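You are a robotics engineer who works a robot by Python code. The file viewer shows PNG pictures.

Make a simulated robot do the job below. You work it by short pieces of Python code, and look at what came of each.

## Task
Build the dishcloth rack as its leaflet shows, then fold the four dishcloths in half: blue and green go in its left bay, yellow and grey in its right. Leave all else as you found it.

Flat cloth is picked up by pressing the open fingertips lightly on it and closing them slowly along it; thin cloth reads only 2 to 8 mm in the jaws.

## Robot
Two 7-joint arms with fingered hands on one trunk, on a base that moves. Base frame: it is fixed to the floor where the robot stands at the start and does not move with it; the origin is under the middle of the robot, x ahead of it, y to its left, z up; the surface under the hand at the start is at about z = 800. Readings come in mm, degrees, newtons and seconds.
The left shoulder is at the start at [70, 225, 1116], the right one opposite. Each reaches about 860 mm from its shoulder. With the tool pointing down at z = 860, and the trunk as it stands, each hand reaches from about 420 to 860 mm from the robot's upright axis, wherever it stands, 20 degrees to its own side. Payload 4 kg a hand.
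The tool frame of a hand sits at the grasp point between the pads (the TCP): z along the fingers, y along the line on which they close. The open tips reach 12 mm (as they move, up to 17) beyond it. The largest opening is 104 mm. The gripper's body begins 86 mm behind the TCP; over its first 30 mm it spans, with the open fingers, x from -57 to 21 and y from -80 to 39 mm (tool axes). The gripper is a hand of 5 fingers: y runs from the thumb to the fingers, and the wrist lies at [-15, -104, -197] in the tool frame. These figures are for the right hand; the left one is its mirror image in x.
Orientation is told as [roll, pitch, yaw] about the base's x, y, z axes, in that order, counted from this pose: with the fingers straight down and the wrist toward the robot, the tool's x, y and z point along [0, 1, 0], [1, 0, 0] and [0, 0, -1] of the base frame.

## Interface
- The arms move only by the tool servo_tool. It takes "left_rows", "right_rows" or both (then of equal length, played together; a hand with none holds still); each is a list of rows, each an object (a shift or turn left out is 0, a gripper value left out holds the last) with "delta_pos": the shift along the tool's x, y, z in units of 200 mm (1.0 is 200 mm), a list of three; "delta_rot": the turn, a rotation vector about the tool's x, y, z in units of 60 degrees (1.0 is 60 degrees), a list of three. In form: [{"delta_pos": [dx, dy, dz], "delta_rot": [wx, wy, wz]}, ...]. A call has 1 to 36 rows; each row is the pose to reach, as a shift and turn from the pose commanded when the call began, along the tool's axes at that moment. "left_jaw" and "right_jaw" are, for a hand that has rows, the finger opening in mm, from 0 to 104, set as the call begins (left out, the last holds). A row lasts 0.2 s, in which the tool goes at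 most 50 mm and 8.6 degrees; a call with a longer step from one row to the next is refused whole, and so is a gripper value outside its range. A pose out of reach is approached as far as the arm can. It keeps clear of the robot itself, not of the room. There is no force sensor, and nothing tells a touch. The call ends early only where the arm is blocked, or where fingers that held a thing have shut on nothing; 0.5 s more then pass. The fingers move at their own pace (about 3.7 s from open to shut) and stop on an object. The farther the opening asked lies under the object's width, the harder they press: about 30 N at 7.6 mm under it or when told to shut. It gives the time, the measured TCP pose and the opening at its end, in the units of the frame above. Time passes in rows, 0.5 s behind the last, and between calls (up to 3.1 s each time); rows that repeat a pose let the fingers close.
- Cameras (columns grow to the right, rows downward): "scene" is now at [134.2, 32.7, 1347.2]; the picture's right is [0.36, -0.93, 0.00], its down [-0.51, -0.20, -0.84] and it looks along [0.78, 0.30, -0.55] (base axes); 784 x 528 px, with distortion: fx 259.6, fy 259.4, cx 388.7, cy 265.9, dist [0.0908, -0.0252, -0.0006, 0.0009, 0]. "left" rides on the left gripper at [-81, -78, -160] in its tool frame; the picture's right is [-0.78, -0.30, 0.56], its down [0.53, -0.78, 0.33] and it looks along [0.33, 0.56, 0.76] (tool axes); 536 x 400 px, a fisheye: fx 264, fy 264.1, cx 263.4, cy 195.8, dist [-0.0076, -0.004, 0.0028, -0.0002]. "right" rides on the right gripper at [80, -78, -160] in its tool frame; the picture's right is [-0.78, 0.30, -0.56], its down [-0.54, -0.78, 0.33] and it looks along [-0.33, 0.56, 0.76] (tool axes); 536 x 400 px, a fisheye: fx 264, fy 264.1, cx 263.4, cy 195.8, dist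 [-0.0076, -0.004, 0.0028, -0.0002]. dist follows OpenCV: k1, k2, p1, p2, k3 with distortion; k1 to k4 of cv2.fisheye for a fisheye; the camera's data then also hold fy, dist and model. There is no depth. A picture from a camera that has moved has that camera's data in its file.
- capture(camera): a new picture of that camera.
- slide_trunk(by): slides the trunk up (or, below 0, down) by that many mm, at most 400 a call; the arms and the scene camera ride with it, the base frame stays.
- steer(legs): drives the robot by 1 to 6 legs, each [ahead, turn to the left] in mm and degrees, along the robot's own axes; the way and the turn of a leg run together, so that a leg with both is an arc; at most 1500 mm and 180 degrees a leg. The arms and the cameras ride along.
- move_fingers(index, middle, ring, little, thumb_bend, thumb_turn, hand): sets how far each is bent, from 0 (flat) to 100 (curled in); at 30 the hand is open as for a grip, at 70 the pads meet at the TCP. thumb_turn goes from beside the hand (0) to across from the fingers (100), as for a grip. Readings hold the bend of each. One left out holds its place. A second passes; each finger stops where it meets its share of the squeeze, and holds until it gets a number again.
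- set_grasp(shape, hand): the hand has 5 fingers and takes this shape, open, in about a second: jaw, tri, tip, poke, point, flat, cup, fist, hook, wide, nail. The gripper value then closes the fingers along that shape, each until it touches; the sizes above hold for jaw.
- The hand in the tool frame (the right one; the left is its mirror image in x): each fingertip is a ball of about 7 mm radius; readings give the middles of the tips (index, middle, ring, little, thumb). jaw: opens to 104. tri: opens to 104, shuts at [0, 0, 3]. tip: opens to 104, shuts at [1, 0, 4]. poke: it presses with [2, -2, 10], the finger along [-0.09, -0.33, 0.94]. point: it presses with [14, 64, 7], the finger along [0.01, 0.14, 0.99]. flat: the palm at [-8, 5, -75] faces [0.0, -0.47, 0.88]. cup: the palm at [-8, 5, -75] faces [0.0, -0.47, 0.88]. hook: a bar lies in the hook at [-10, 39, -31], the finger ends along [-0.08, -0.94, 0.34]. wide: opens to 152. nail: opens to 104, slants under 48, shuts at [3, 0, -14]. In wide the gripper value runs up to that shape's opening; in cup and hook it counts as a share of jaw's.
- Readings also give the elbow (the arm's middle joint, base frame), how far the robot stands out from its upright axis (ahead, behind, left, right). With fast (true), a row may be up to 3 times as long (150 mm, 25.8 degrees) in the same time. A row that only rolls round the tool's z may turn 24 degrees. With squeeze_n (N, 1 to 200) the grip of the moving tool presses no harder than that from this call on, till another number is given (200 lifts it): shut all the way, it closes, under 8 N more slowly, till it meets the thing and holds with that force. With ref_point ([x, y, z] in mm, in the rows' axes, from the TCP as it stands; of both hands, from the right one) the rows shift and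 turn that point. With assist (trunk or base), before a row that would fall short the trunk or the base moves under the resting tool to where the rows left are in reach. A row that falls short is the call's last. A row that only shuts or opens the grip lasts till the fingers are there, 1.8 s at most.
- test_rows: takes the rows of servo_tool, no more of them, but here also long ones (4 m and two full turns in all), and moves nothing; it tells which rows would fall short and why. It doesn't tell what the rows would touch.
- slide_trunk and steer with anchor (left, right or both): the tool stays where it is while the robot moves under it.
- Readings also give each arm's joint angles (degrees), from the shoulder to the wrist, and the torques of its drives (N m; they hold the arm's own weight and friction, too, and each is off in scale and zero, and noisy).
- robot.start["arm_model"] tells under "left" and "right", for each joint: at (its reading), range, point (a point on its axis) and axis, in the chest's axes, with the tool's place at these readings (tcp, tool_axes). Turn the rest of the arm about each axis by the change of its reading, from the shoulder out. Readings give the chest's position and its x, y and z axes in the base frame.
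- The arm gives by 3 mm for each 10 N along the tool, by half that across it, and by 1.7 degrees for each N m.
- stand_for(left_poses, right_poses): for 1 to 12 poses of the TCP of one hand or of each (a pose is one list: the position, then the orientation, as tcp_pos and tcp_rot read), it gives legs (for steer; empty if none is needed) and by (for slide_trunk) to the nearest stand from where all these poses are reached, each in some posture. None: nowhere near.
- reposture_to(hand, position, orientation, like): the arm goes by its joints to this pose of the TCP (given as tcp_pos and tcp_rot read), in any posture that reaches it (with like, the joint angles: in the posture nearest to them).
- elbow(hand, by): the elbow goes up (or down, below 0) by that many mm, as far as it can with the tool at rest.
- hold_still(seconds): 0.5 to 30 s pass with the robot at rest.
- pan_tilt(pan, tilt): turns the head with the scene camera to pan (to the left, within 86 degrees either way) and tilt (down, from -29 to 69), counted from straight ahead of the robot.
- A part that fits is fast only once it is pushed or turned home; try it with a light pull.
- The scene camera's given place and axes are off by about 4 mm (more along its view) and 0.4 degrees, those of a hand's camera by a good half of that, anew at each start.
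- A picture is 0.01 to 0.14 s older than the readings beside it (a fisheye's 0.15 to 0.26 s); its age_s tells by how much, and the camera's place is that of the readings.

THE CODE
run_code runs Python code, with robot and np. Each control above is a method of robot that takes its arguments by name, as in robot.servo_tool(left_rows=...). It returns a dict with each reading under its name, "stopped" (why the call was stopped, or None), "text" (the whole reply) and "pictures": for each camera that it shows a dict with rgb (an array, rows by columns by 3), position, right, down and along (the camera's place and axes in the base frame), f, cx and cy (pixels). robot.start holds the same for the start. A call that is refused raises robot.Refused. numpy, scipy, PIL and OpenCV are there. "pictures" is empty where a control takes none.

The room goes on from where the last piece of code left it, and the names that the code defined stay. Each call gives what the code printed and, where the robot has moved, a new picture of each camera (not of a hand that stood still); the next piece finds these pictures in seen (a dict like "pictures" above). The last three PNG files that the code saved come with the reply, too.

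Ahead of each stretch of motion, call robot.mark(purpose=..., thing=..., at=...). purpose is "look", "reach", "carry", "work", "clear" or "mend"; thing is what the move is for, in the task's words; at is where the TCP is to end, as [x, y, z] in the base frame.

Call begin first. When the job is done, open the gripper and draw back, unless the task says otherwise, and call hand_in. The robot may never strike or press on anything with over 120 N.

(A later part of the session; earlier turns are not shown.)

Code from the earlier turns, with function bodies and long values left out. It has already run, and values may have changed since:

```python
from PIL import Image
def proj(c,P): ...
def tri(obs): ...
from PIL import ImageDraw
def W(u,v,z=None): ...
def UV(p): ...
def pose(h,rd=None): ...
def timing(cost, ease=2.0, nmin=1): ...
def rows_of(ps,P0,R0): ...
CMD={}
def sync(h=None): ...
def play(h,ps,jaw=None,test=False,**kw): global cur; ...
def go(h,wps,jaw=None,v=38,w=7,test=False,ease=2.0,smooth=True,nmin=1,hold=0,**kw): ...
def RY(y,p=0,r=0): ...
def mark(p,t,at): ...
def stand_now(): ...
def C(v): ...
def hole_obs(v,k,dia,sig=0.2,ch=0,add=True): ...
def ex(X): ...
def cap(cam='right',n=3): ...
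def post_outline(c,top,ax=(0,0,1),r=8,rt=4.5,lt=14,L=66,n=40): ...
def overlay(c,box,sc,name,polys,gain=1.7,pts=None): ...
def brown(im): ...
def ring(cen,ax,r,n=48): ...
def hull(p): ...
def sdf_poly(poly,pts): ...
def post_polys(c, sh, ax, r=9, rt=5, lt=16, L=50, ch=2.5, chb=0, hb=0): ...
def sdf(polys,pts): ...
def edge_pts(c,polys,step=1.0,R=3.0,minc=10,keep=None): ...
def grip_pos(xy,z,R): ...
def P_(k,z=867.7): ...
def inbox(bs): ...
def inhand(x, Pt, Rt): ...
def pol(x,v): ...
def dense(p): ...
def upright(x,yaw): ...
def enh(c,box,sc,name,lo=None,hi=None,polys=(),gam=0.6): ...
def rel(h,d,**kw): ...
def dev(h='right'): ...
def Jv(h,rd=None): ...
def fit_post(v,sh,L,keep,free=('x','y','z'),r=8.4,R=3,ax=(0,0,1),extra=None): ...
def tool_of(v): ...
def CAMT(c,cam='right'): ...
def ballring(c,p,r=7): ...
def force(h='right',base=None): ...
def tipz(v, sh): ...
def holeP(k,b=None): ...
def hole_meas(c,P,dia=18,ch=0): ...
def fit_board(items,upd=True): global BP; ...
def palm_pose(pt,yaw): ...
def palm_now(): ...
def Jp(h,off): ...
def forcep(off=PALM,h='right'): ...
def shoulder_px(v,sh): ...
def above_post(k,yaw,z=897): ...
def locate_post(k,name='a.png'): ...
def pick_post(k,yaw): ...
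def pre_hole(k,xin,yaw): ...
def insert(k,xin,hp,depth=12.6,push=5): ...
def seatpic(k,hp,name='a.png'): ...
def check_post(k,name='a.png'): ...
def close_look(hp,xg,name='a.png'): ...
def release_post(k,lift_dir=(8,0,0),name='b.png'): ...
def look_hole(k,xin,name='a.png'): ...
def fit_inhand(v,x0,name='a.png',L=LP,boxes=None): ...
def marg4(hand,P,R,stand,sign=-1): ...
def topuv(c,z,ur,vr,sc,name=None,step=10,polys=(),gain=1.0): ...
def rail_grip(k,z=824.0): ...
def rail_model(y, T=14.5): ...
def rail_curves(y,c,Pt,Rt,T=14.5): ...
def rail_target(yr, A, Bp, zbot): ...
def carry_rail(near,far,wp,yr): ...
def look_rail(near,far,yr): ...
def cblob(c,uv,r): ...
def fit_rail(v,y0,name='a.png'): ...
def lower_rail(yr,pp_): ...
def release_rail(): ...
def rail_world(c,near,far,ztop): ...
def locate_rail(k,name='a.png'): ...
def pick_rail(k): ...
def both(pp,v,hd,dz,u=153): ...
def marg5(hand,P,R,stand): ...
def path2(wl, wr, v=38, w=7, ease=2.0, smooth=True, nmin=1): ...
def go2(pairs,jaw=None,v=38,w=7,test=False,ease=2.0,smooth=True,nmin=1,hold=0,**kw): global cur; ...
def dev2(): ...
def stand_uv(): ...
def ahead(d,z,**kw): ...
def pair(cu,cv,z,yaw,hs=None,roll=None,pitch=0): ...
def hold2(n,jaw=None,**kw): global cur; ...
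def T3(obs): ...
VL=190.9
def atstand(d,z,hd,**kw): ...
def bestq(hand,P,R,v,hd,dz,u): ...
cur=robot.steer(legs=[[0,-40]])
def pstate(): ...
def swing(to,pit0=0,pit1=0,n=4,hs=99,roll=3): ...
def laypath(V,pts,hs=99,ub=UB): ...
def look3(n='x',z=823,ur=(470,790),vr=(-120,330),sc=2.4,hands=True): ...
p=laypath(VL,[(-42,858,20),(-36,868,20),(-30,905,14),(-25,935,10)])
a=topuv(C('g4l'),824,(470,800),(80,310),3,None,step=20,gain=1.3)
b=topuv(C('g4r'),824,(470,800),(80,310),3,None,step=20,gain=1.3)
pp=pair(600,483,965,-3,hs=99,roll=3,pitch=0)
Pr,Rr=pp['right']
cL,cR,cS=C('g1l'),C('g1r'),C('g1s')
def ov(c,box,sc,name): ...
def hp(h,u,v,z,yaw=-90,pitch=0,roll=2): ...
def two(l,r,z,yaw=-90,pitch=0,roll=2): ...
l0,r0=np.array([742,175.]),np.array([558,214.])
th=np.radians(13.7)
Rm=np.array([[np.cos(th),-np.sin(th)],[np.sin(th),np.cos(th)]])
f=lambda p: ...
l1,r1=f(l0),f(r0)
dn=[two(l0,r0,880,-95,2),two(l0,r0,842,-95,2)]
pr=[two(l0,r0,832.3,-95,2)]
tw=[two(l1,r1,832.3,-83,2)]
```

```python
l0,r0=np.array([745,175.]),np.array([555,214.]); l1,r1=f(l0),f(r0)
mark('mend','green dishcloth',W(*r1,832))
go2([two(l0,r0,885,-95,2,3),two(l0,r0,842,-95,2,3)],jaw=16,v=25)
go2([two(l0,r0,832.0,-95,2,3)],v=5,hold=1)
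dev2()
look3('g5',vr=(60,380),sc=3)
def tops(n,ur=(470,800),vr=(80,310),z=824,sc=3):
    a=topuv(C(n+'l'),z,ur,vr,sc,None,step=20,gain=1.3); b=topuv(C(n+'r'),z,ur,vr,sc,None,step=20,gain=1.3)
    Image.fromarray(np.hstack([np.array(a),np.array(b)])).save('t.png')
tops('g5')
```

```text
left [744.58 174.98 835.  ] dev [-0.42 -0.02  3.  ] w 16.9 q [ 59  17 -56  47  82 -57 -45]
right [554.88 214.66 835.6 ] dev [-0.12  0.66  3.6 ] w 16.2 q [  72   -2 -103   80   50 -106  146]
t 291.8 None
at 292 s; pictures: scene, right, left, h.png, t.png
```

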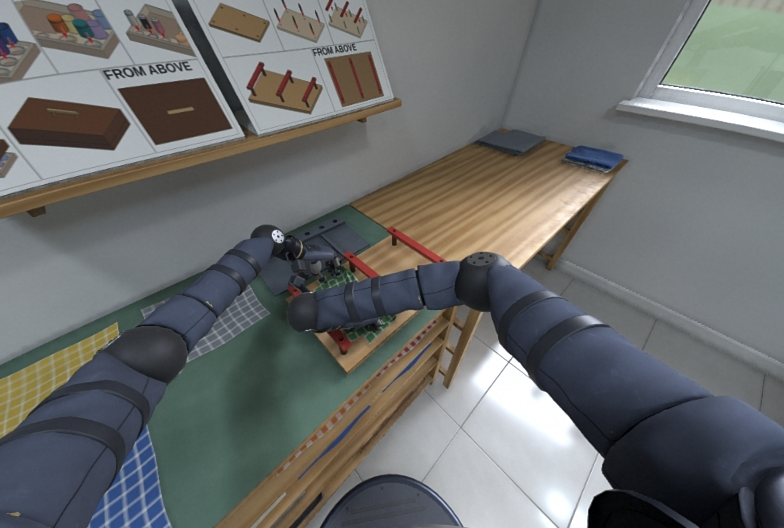

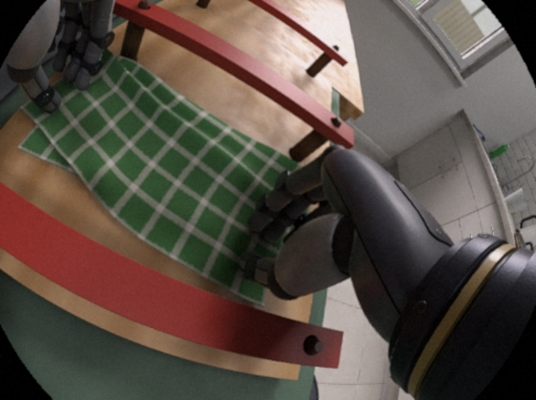

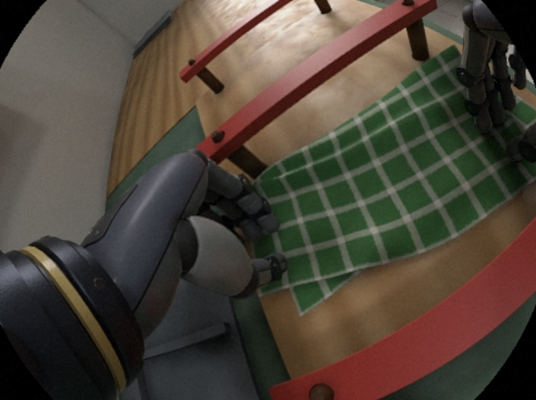

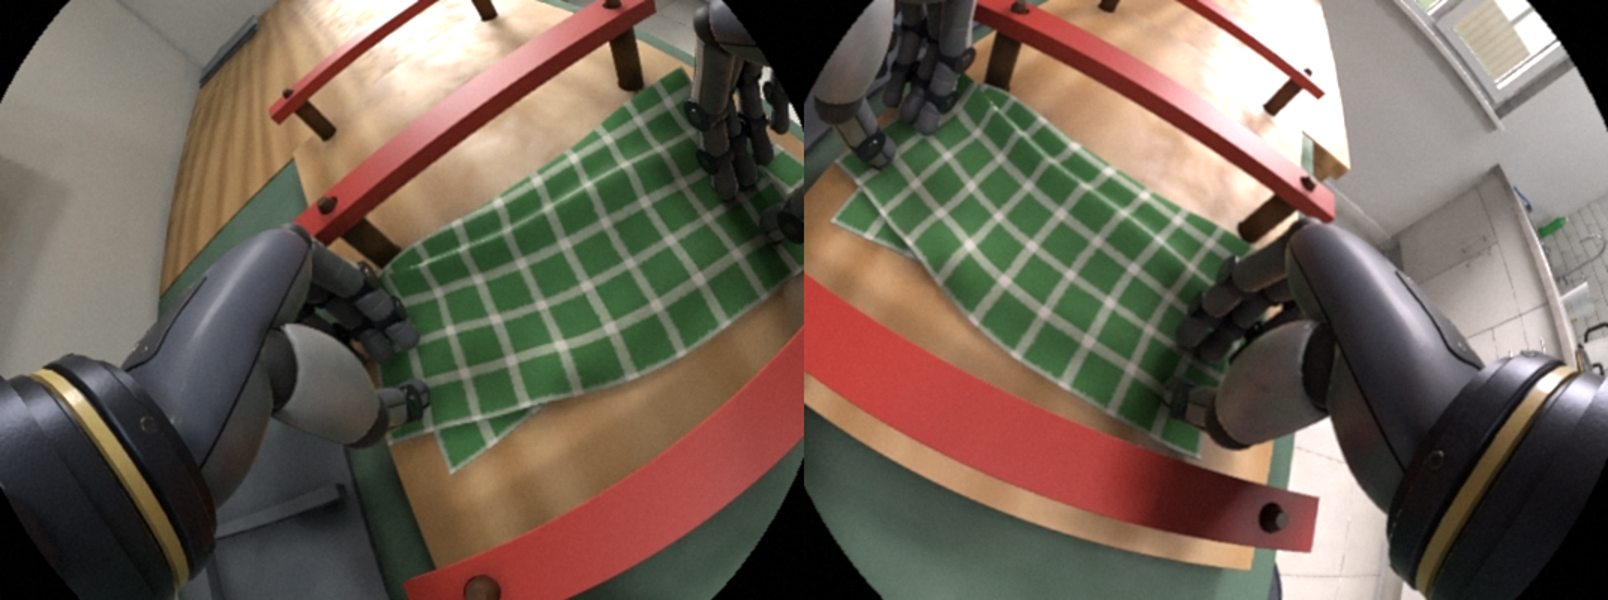

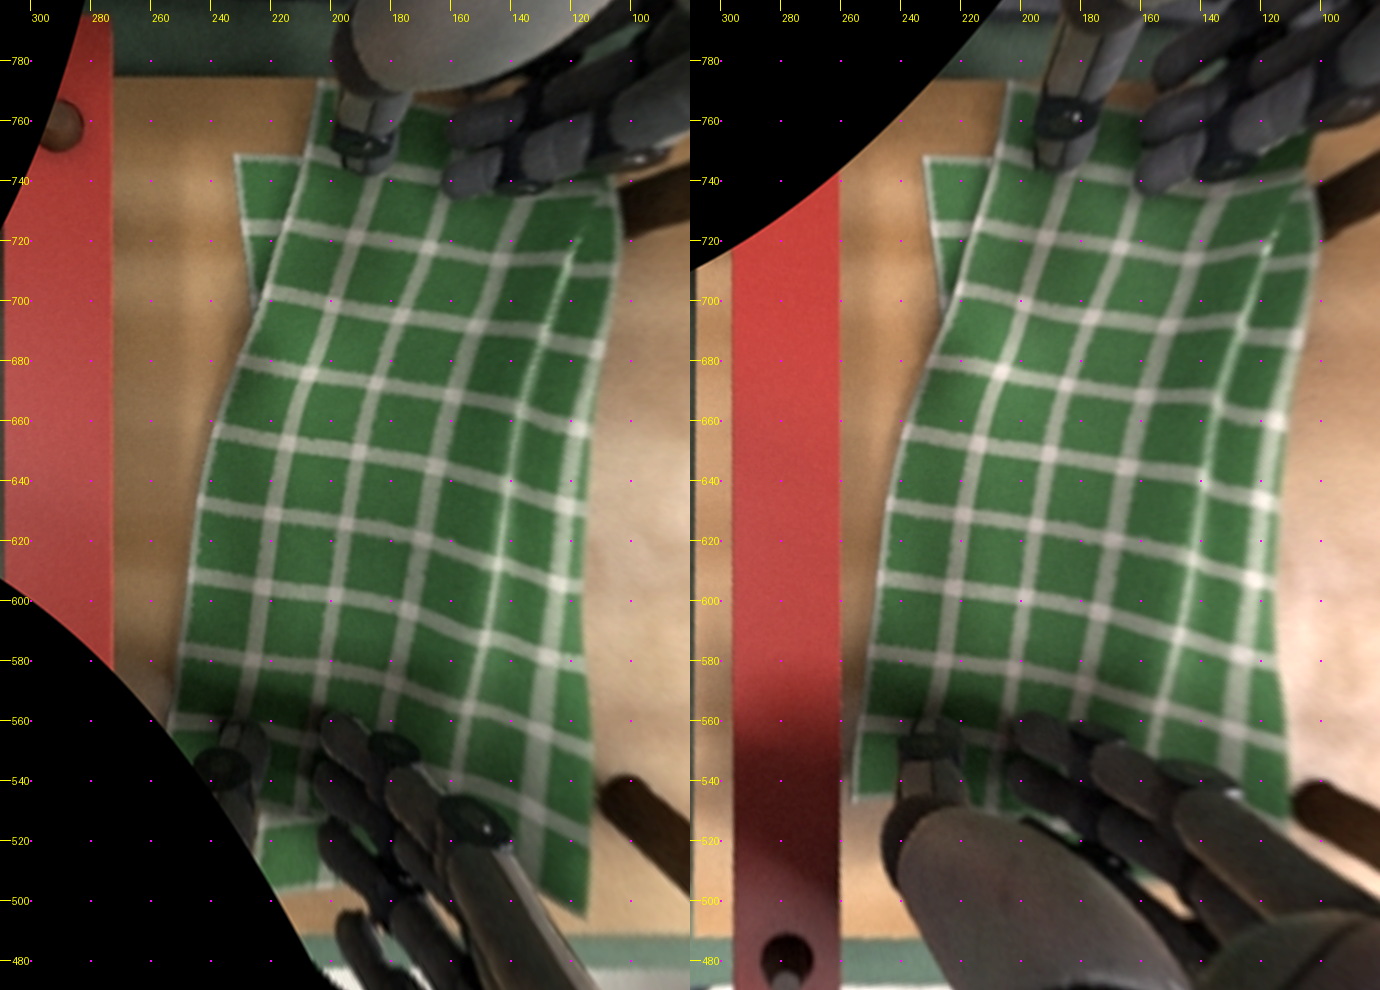

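```python
go2([two(l0*.45+l1*.55,r0*.45+r1*.55,833.3,-89,2,3)],v=5,hold=1)
dev2()
look3('g6',vr=(60,380),sc=3); tops('g6')
```

```text
left [734.81 189.8  835.4 ] dev [-0.46 -0.38  2.1 ] w 15.1 q [ 56  23 -57  59  76 -54 -32]
right [543.31 204.34 836.  ] dev [0.14 0.52 2.7 ] w 16.2 q [  73    3 -105   87   47 -104  143]
t 293.7 None
at 294 s; pictures: scene, right, left, h.png, t.png
```

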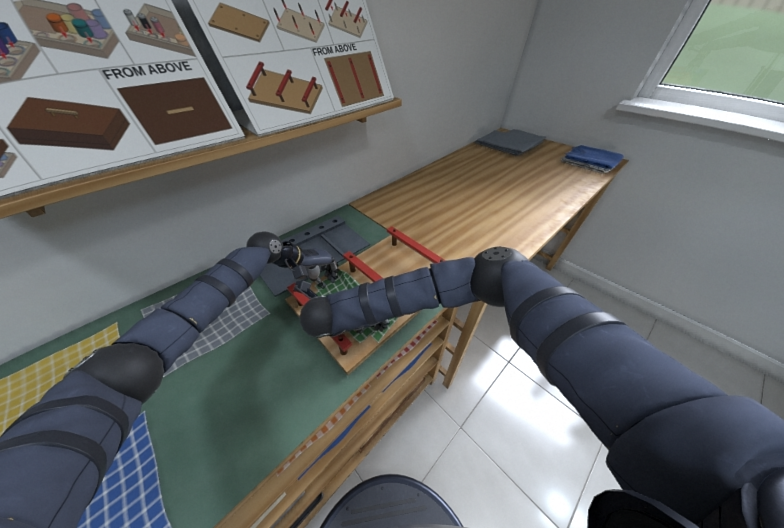

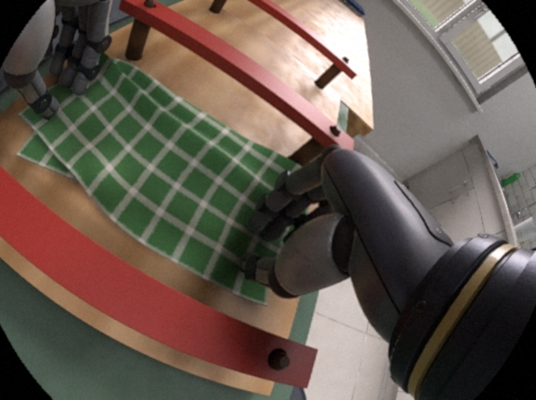

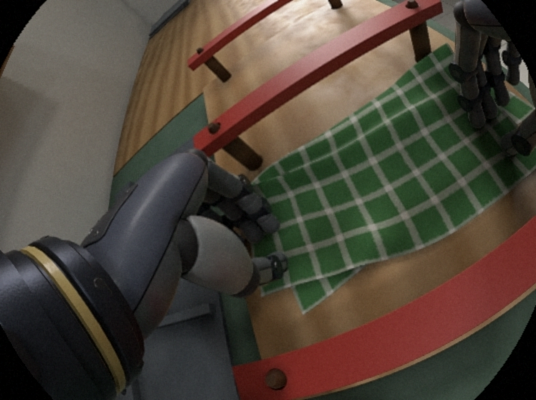

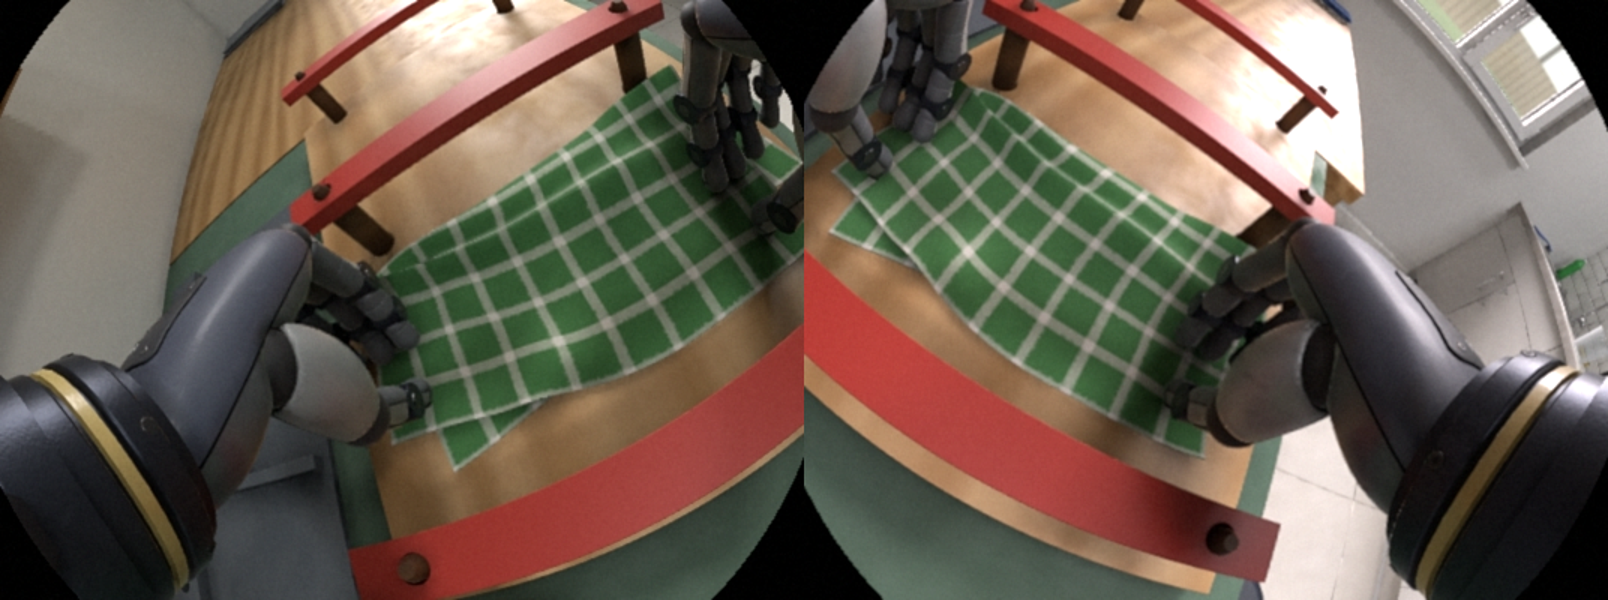

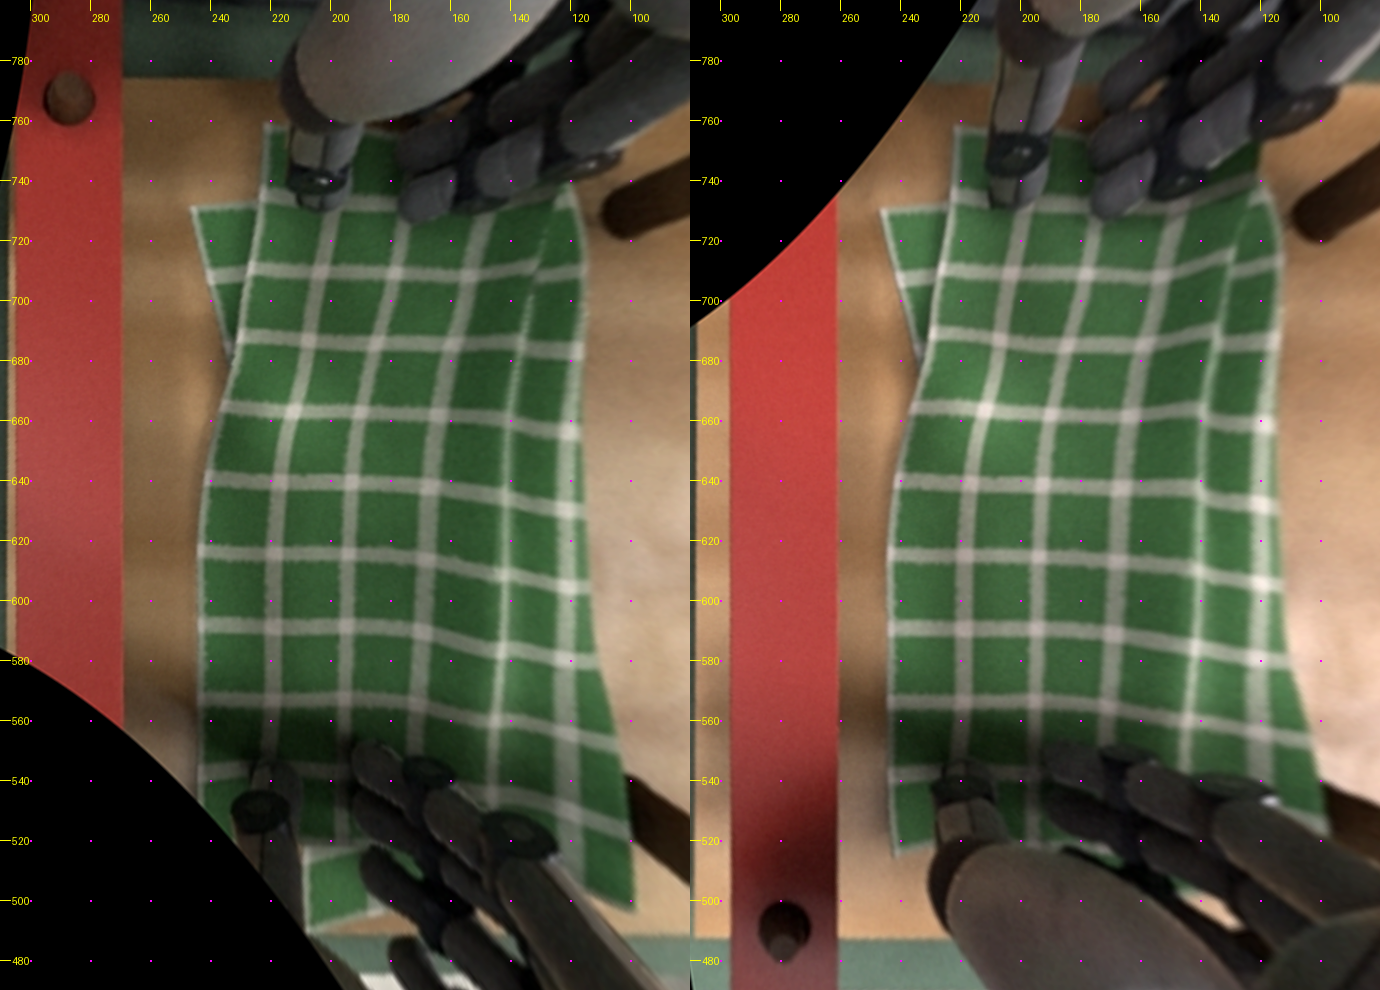

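```python
lc,rc=UV(CMD['left'][0])[:2],UV(CMD['right'][0])[:2]
l2,r2=lc+[13,2],rc+[12,13]
mark('mend','green dishcloth',W(*r2,833))
go2([two(l2,r2,833.3,-92,2,3)],v=6)
go2([two(l2,r2,848,-92,3,3)],v=10,hold=2)
dev2()
look3('g7',vr=(60,380),sc=3); tops('g7')
```

```text
left [747.88 192.37 848.4 ] dev [-0.4   0.19  0.4 ] w 16.2 q [ 57  22 -55  56  80 -57 -38]
right [554.51 216.37 848.2 ] dev [-0.66 -0.46  0.2 ] w 15.1 q [  73   -1 -103   83   49 -107  144]
t 296.5 None
at 297 s; pictures: scene, right, left, h.png, t.png
```

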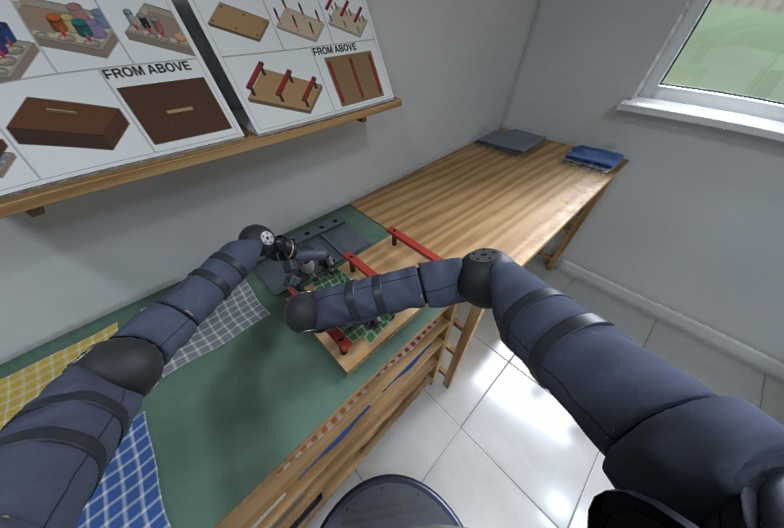

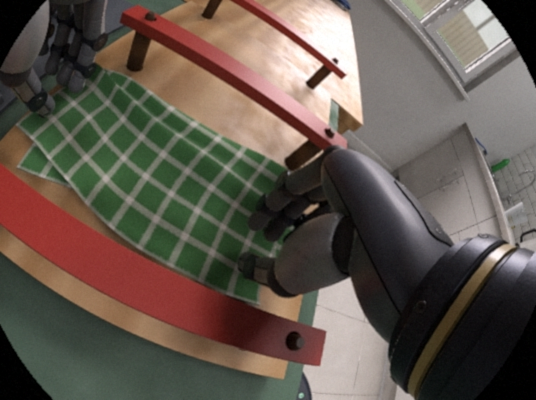

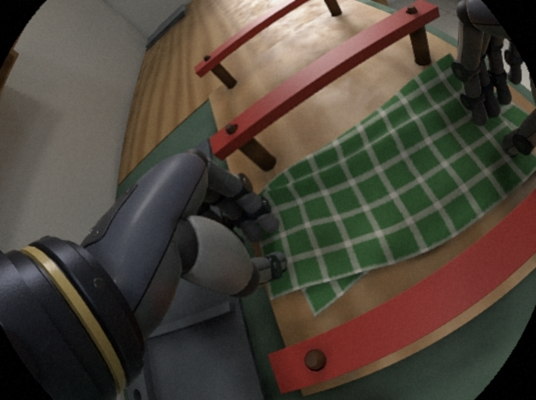

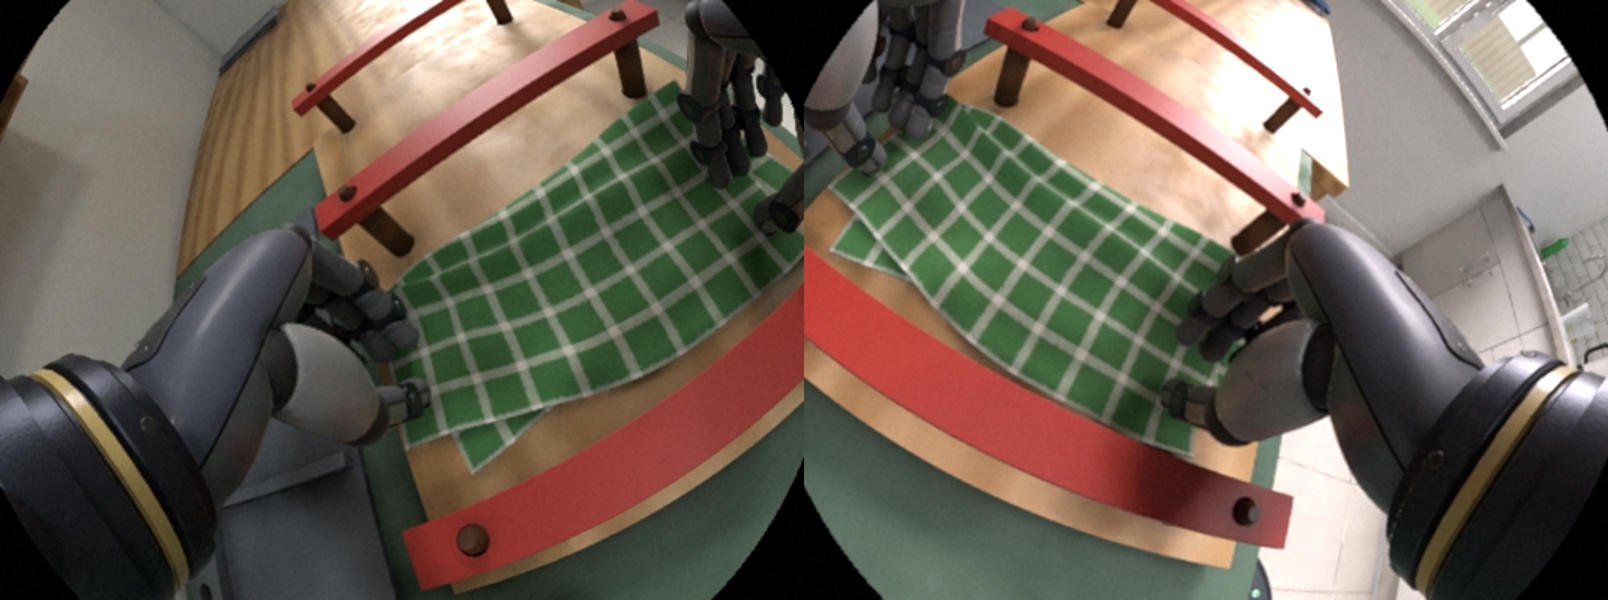

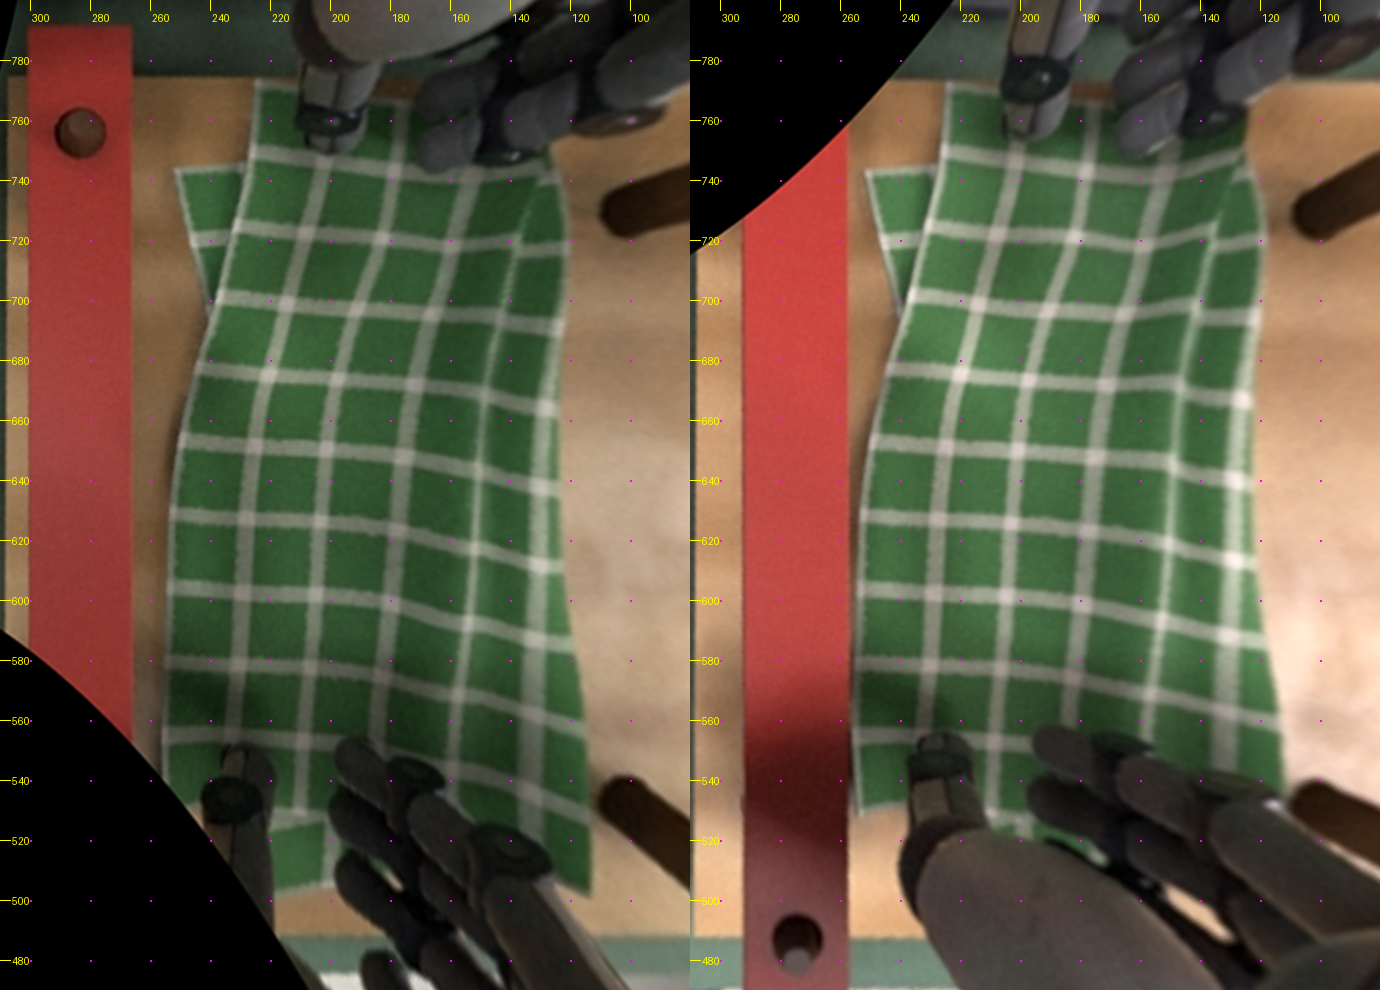

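```python
def thumbp(h,u,v,z,yaw=-90,pitch=6,roll=0,ty=-40):
    R=pair(0,0,0,yaw,roll=roll,pitch=pitch)[h][1]
    return (W(u,v,z)-R@np.array([0,ty,3.]),R)
def tipuv(h):
    P,R=pose(h); return np.array([UV(P+R@np.array(t)) for t in cur[h+'_fingertips']])
a={'left':thumbp('left',761,211,843,roll=1),'right':thumbp('right',541,240,846,roll=1)}
mark('mend','green dishcloth',a['left'][0])
if go2([a],test=True):
    go2([a],jaw=64,v=4,hold=3)
print(tipuv('left'),tipuv('right'))
go('left',[thumbp('left',761,211,826.3,roll=1)],v=7)
dev2(); print(tipuv('left'))
go('left',[thumbp('left',757,238,826.3,roll=1)],v=6,hold=1)
dev2(); print(tipuv('left'))
look3('g8',vr=(60,380),sc=3); tops('g8')
```

```text
every row is in reach
[[755.78 132.27 850.41]
 [772.37 132.12 849.93]
 [788.92 132.8  852.59]
 [803.15 131.39 865.96]
 [760.69 210.73 843.08]] [[545.88 160.92 852.59]
 [530.18 160.96 852.44]
 [514.81 162.32 855.37]
 [498.22 161.14 867.69]
 [539.51 240.39 846.04]]
Traceback (most recent call last):
  File "code119", line 12, in <module>
    go('left',[thumbp('left',761,211,826.3,roll=1)],v=7)
    ~~^^^^^^^^^^^^^^^^^^^^^^^^^^^^^^^^^^^^^^^^^^^^^^^^^^
  File "code13", line 55, in go
    ps=path([CMD[h]]+list(wps),v,w,ease,smooth,nmin); ps+= [ps[-1]]*hold
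TypeError: 'list' object is not callable
at 299 s; pictures: scene, right, left
```

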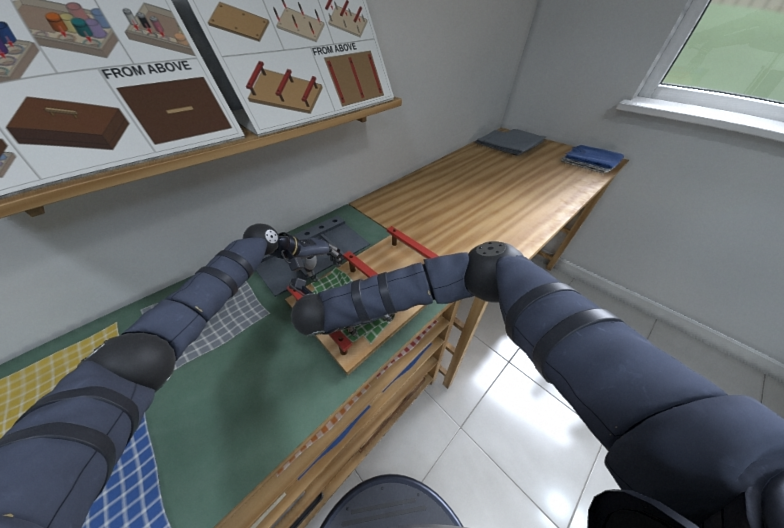

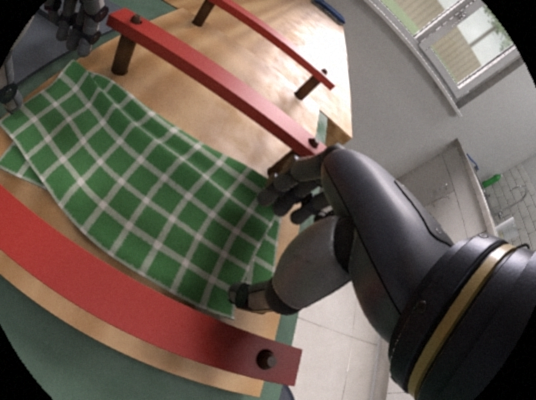

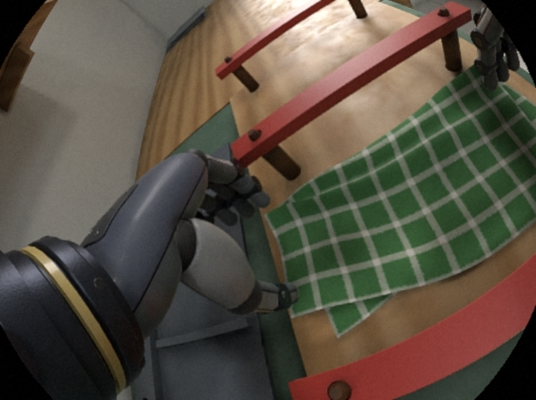

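```python
def path(wp,v=38,w=7,ease=2.0,smooth=True,nmin=1): return path2(wp,wp,v,w,ease,smooth,nmin)[0]
go('left',[thumbp('left',761,213,826.3,roll=1)],v=7)
dev2(); print(tipuv('left'))
go('left',[thumbp('left',757,239,826.3,roll=1)],v=6,hold=1)
dev2(); print(tipuv('left'))
look3('g8',vr=(60,380),sc=3); tops('g8')
```

```text
left [760.56 172.78 837.8 ] dev [-0.5  -0.75  4.34] w 63.4 q [ 57  19 -54  51  79 -52 -42]
right [540.28 200.97 853.3 ] dev [-0.66  0.44  0.14] w 64.4 q [  75    1 -105   86   49 -109  143]
t 300.2 None
[[755.29 133.38 837.93]
 [771.89 133.24 837.48]
 [788.43 133.92 840.17]
 [802.64 132.49 853.57]
 [761.8  212.21 830.19]]
left [756.44 197.89 837.9 ] dev [-0.61 -1.64  4.44] w 64.1 q [ 55  25 -55  58  80 -51 -39]
right [540.38 200.44 853.5 ] dev [-0.57 -0.09  0.34] w 64.4 q [  75    1 -105   86   49 -109  143]
t 302.3 None
[[751.18 158.49 838.1 ]
 [767.77 158.35 837.65]
 [784.32 159.03 840.34]
 [798.52 157.62 853.74]
 [756.18 238.21 830.25]]
at 302 s; pictures: scene, left, h.png, t.png
```

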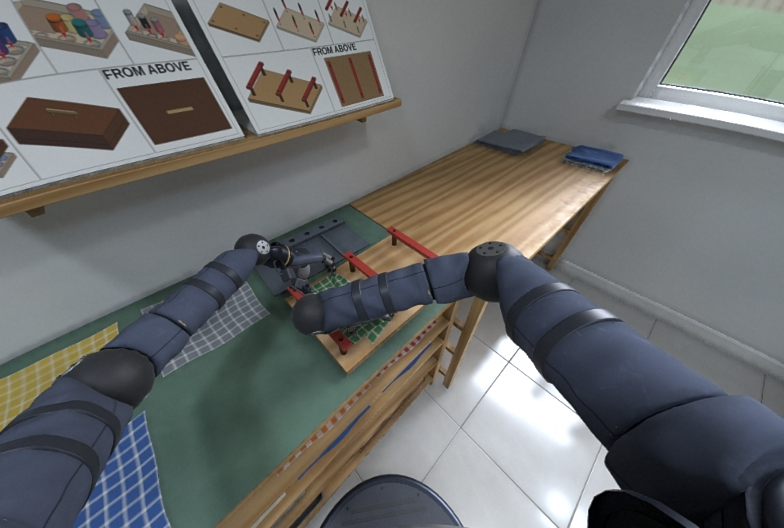

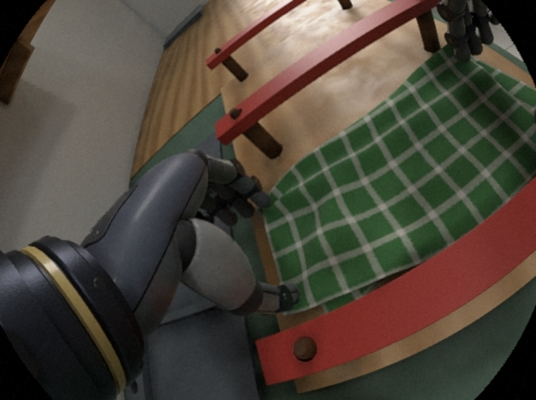

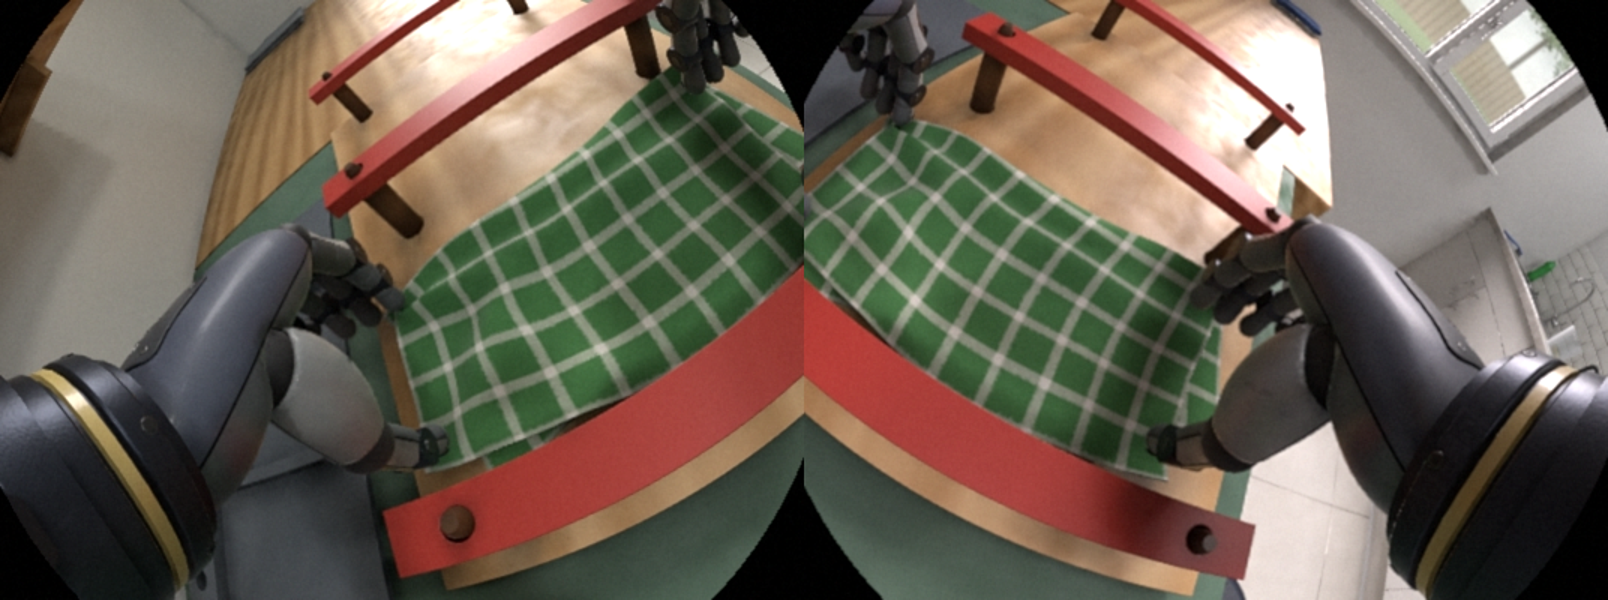

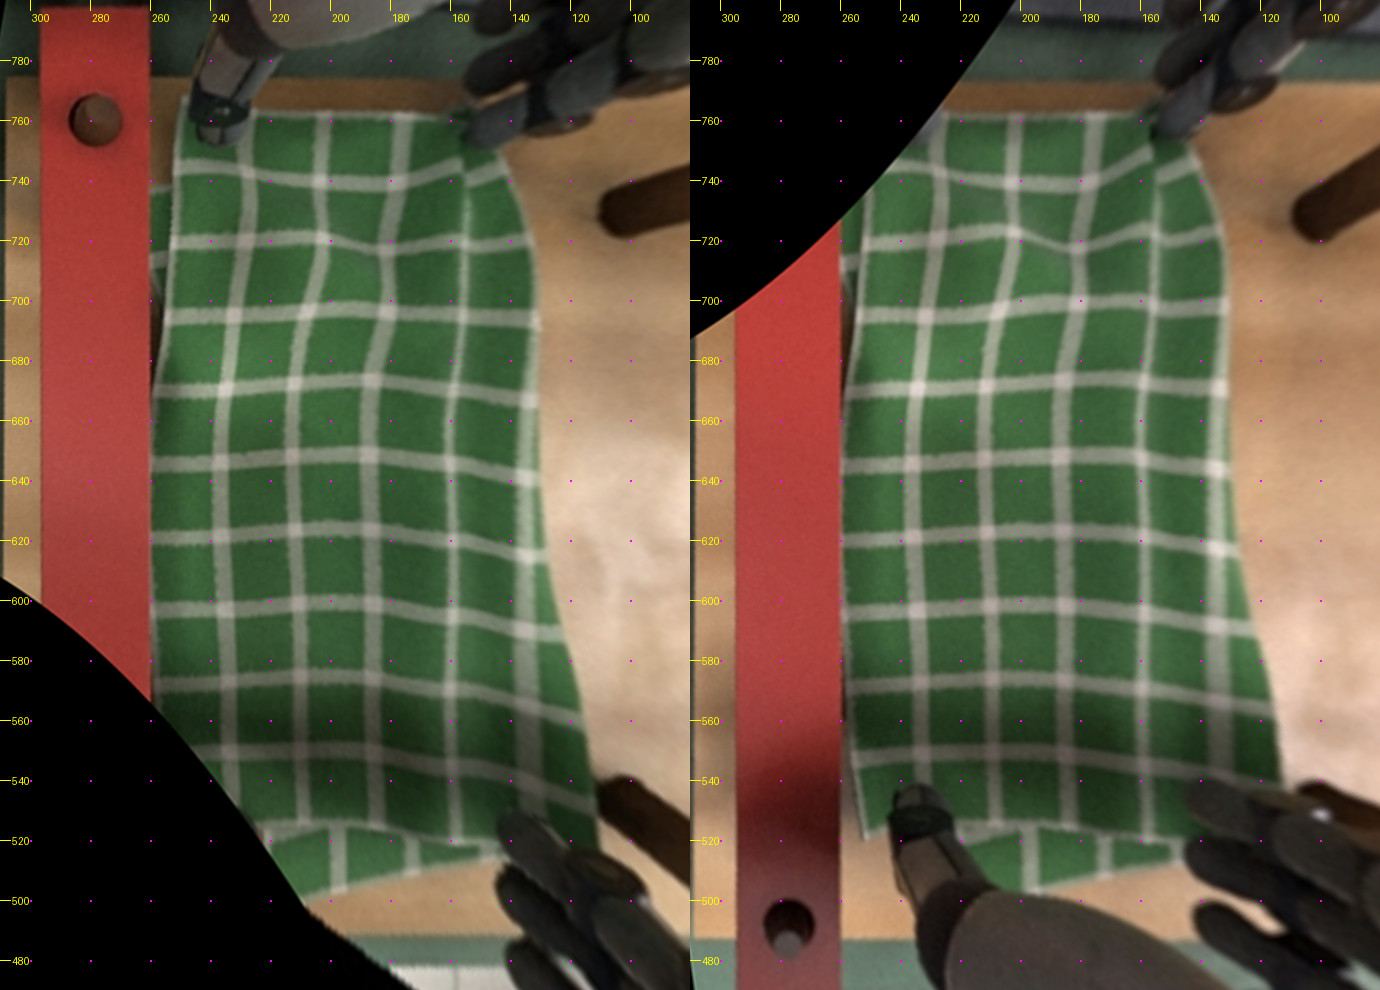

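```python
mark('mend','green dishcloth',W(556,246,850))
wl=[thumbp('left',757,225,827.5,roll=0,pitch=6,ty=-23)]
wr=[hp('right',545,200,900,-88,4,0),hp('right',552,222,915,-45,2,0),hp('right',556,236,890,-4,0,0)]
print(go('right',wr,test=True),go('left',wl,test=True))
```

```text
every row is in reach
right fingertips at the last pose, as now bent (base frame): [[536.0, 352.0, 886.0], [538.0, 335.0, 886.0], [540.0, 319.0, 889.0], [544.0, 304.0, 902.0], [458.0, 335.0, 887.0]]
every row is in reach
left fingertips at the last pose, as now bent (base frame): [[704.0, 308.0, 833.0], [720.0, 312.0, 833.0], [737.0, 315.0, 836.0], [751.0, 316.0, 849.0], [694.0, 387.0, 826.0]]
{'stopped': None, 'text': 'every row is in reach\nright fingertips at the last pose, as now bent (base frame): [[536.0, 352.0, 886.0], [538.0, 335.0, 886.0], [540.0, 319.0, 889.0], [544.0, 304.0, 902.0], [458.0, 335.0, 887.0]]', 'every row is in reach': '', 'right fingertips at the last pose, as now bent (base frame)': [[536.0, 352.0, 886.0], [538.0, 335.0, 886.0], [540.0, 319.0, 889.0], [544.0, 304.0, 902.0], [458.0, 335.0, 887.0]], 'pictures': {}} {'stopped': None, 'text': 'every row is in reach\nleft fingertips at the last pose, as now bent (base frame): [[704.0, 308.0, 833.0], [720.0, 312.0, 833.0], [737.0, 315.0, 836.0], [751.0, 316.0, 849.0], [694.0, 387.0, 826.0]]', 'every row is in reach': '', 'left fingertips at the last pose, as now bent (base frame)': [[704.0, 308.0, 833.0], [720.0, 312.0, 833.0], [737.0, 315.0, 836.0], [751.0, 316.0, 849.0], [694.0, 387.0, 826.0]], 'pictures': {}}
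at 302 s; pictures: scene
```

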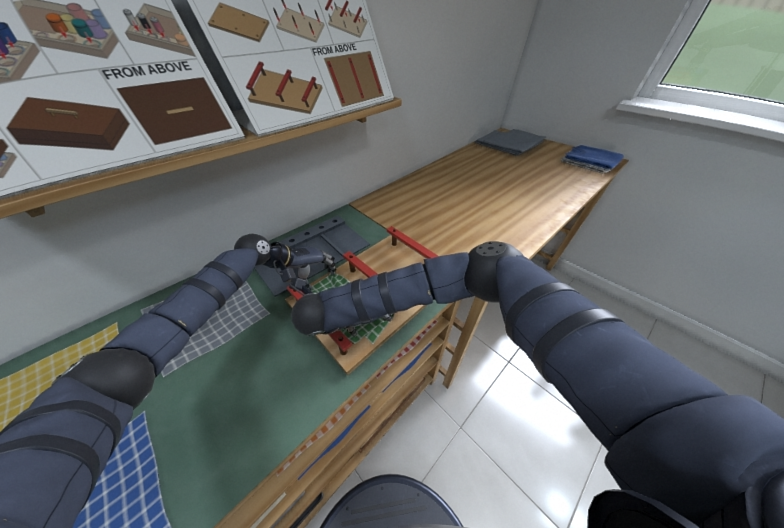

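```python
go('left',wl,jaw=30,v=2.5,hold=1)
go('right',wr,v=30,w=8)
cur=robot.set_grasp(shape='tip',hand='right'); sync('right')
dev2(); print(cur['right_fingertips'],cur['right_bend']); print(tipuv('left'))
look3('g9',vr=(60,380),sc=3); tops('g9')
```

```text
left [756.92 202.79 834.9 ] dev [-0.08  0.35  2.01] w 6.1 q [ 54  26 -55  60  80 -51 -38]
right [555.18 235.41 890.3 ] dev [0. 0. 0.] w 95.8 q [  90   20 -114  108   42  -53   78]
t 308.1 None
[[0.0, 56.8, 3.2], [-9.6, -3.1, -45.8], [-25.5, -8.1, -50.7], [-36.2, -10.1, -57.4], [-0.1, -58.9, 2.8]] [31.0, 92.0, 92.0, 93.0, 34.0, 98.0]
[[751.1  195.09 831.39]
 [768.9  195.49 831.39]
 [783.62 201.43 835.35]
 [799.06 199.29 846.78]
 [756.61 215.08 831.22]]
at 312 s; pictures: scene, right, left, h.png, t.png
```

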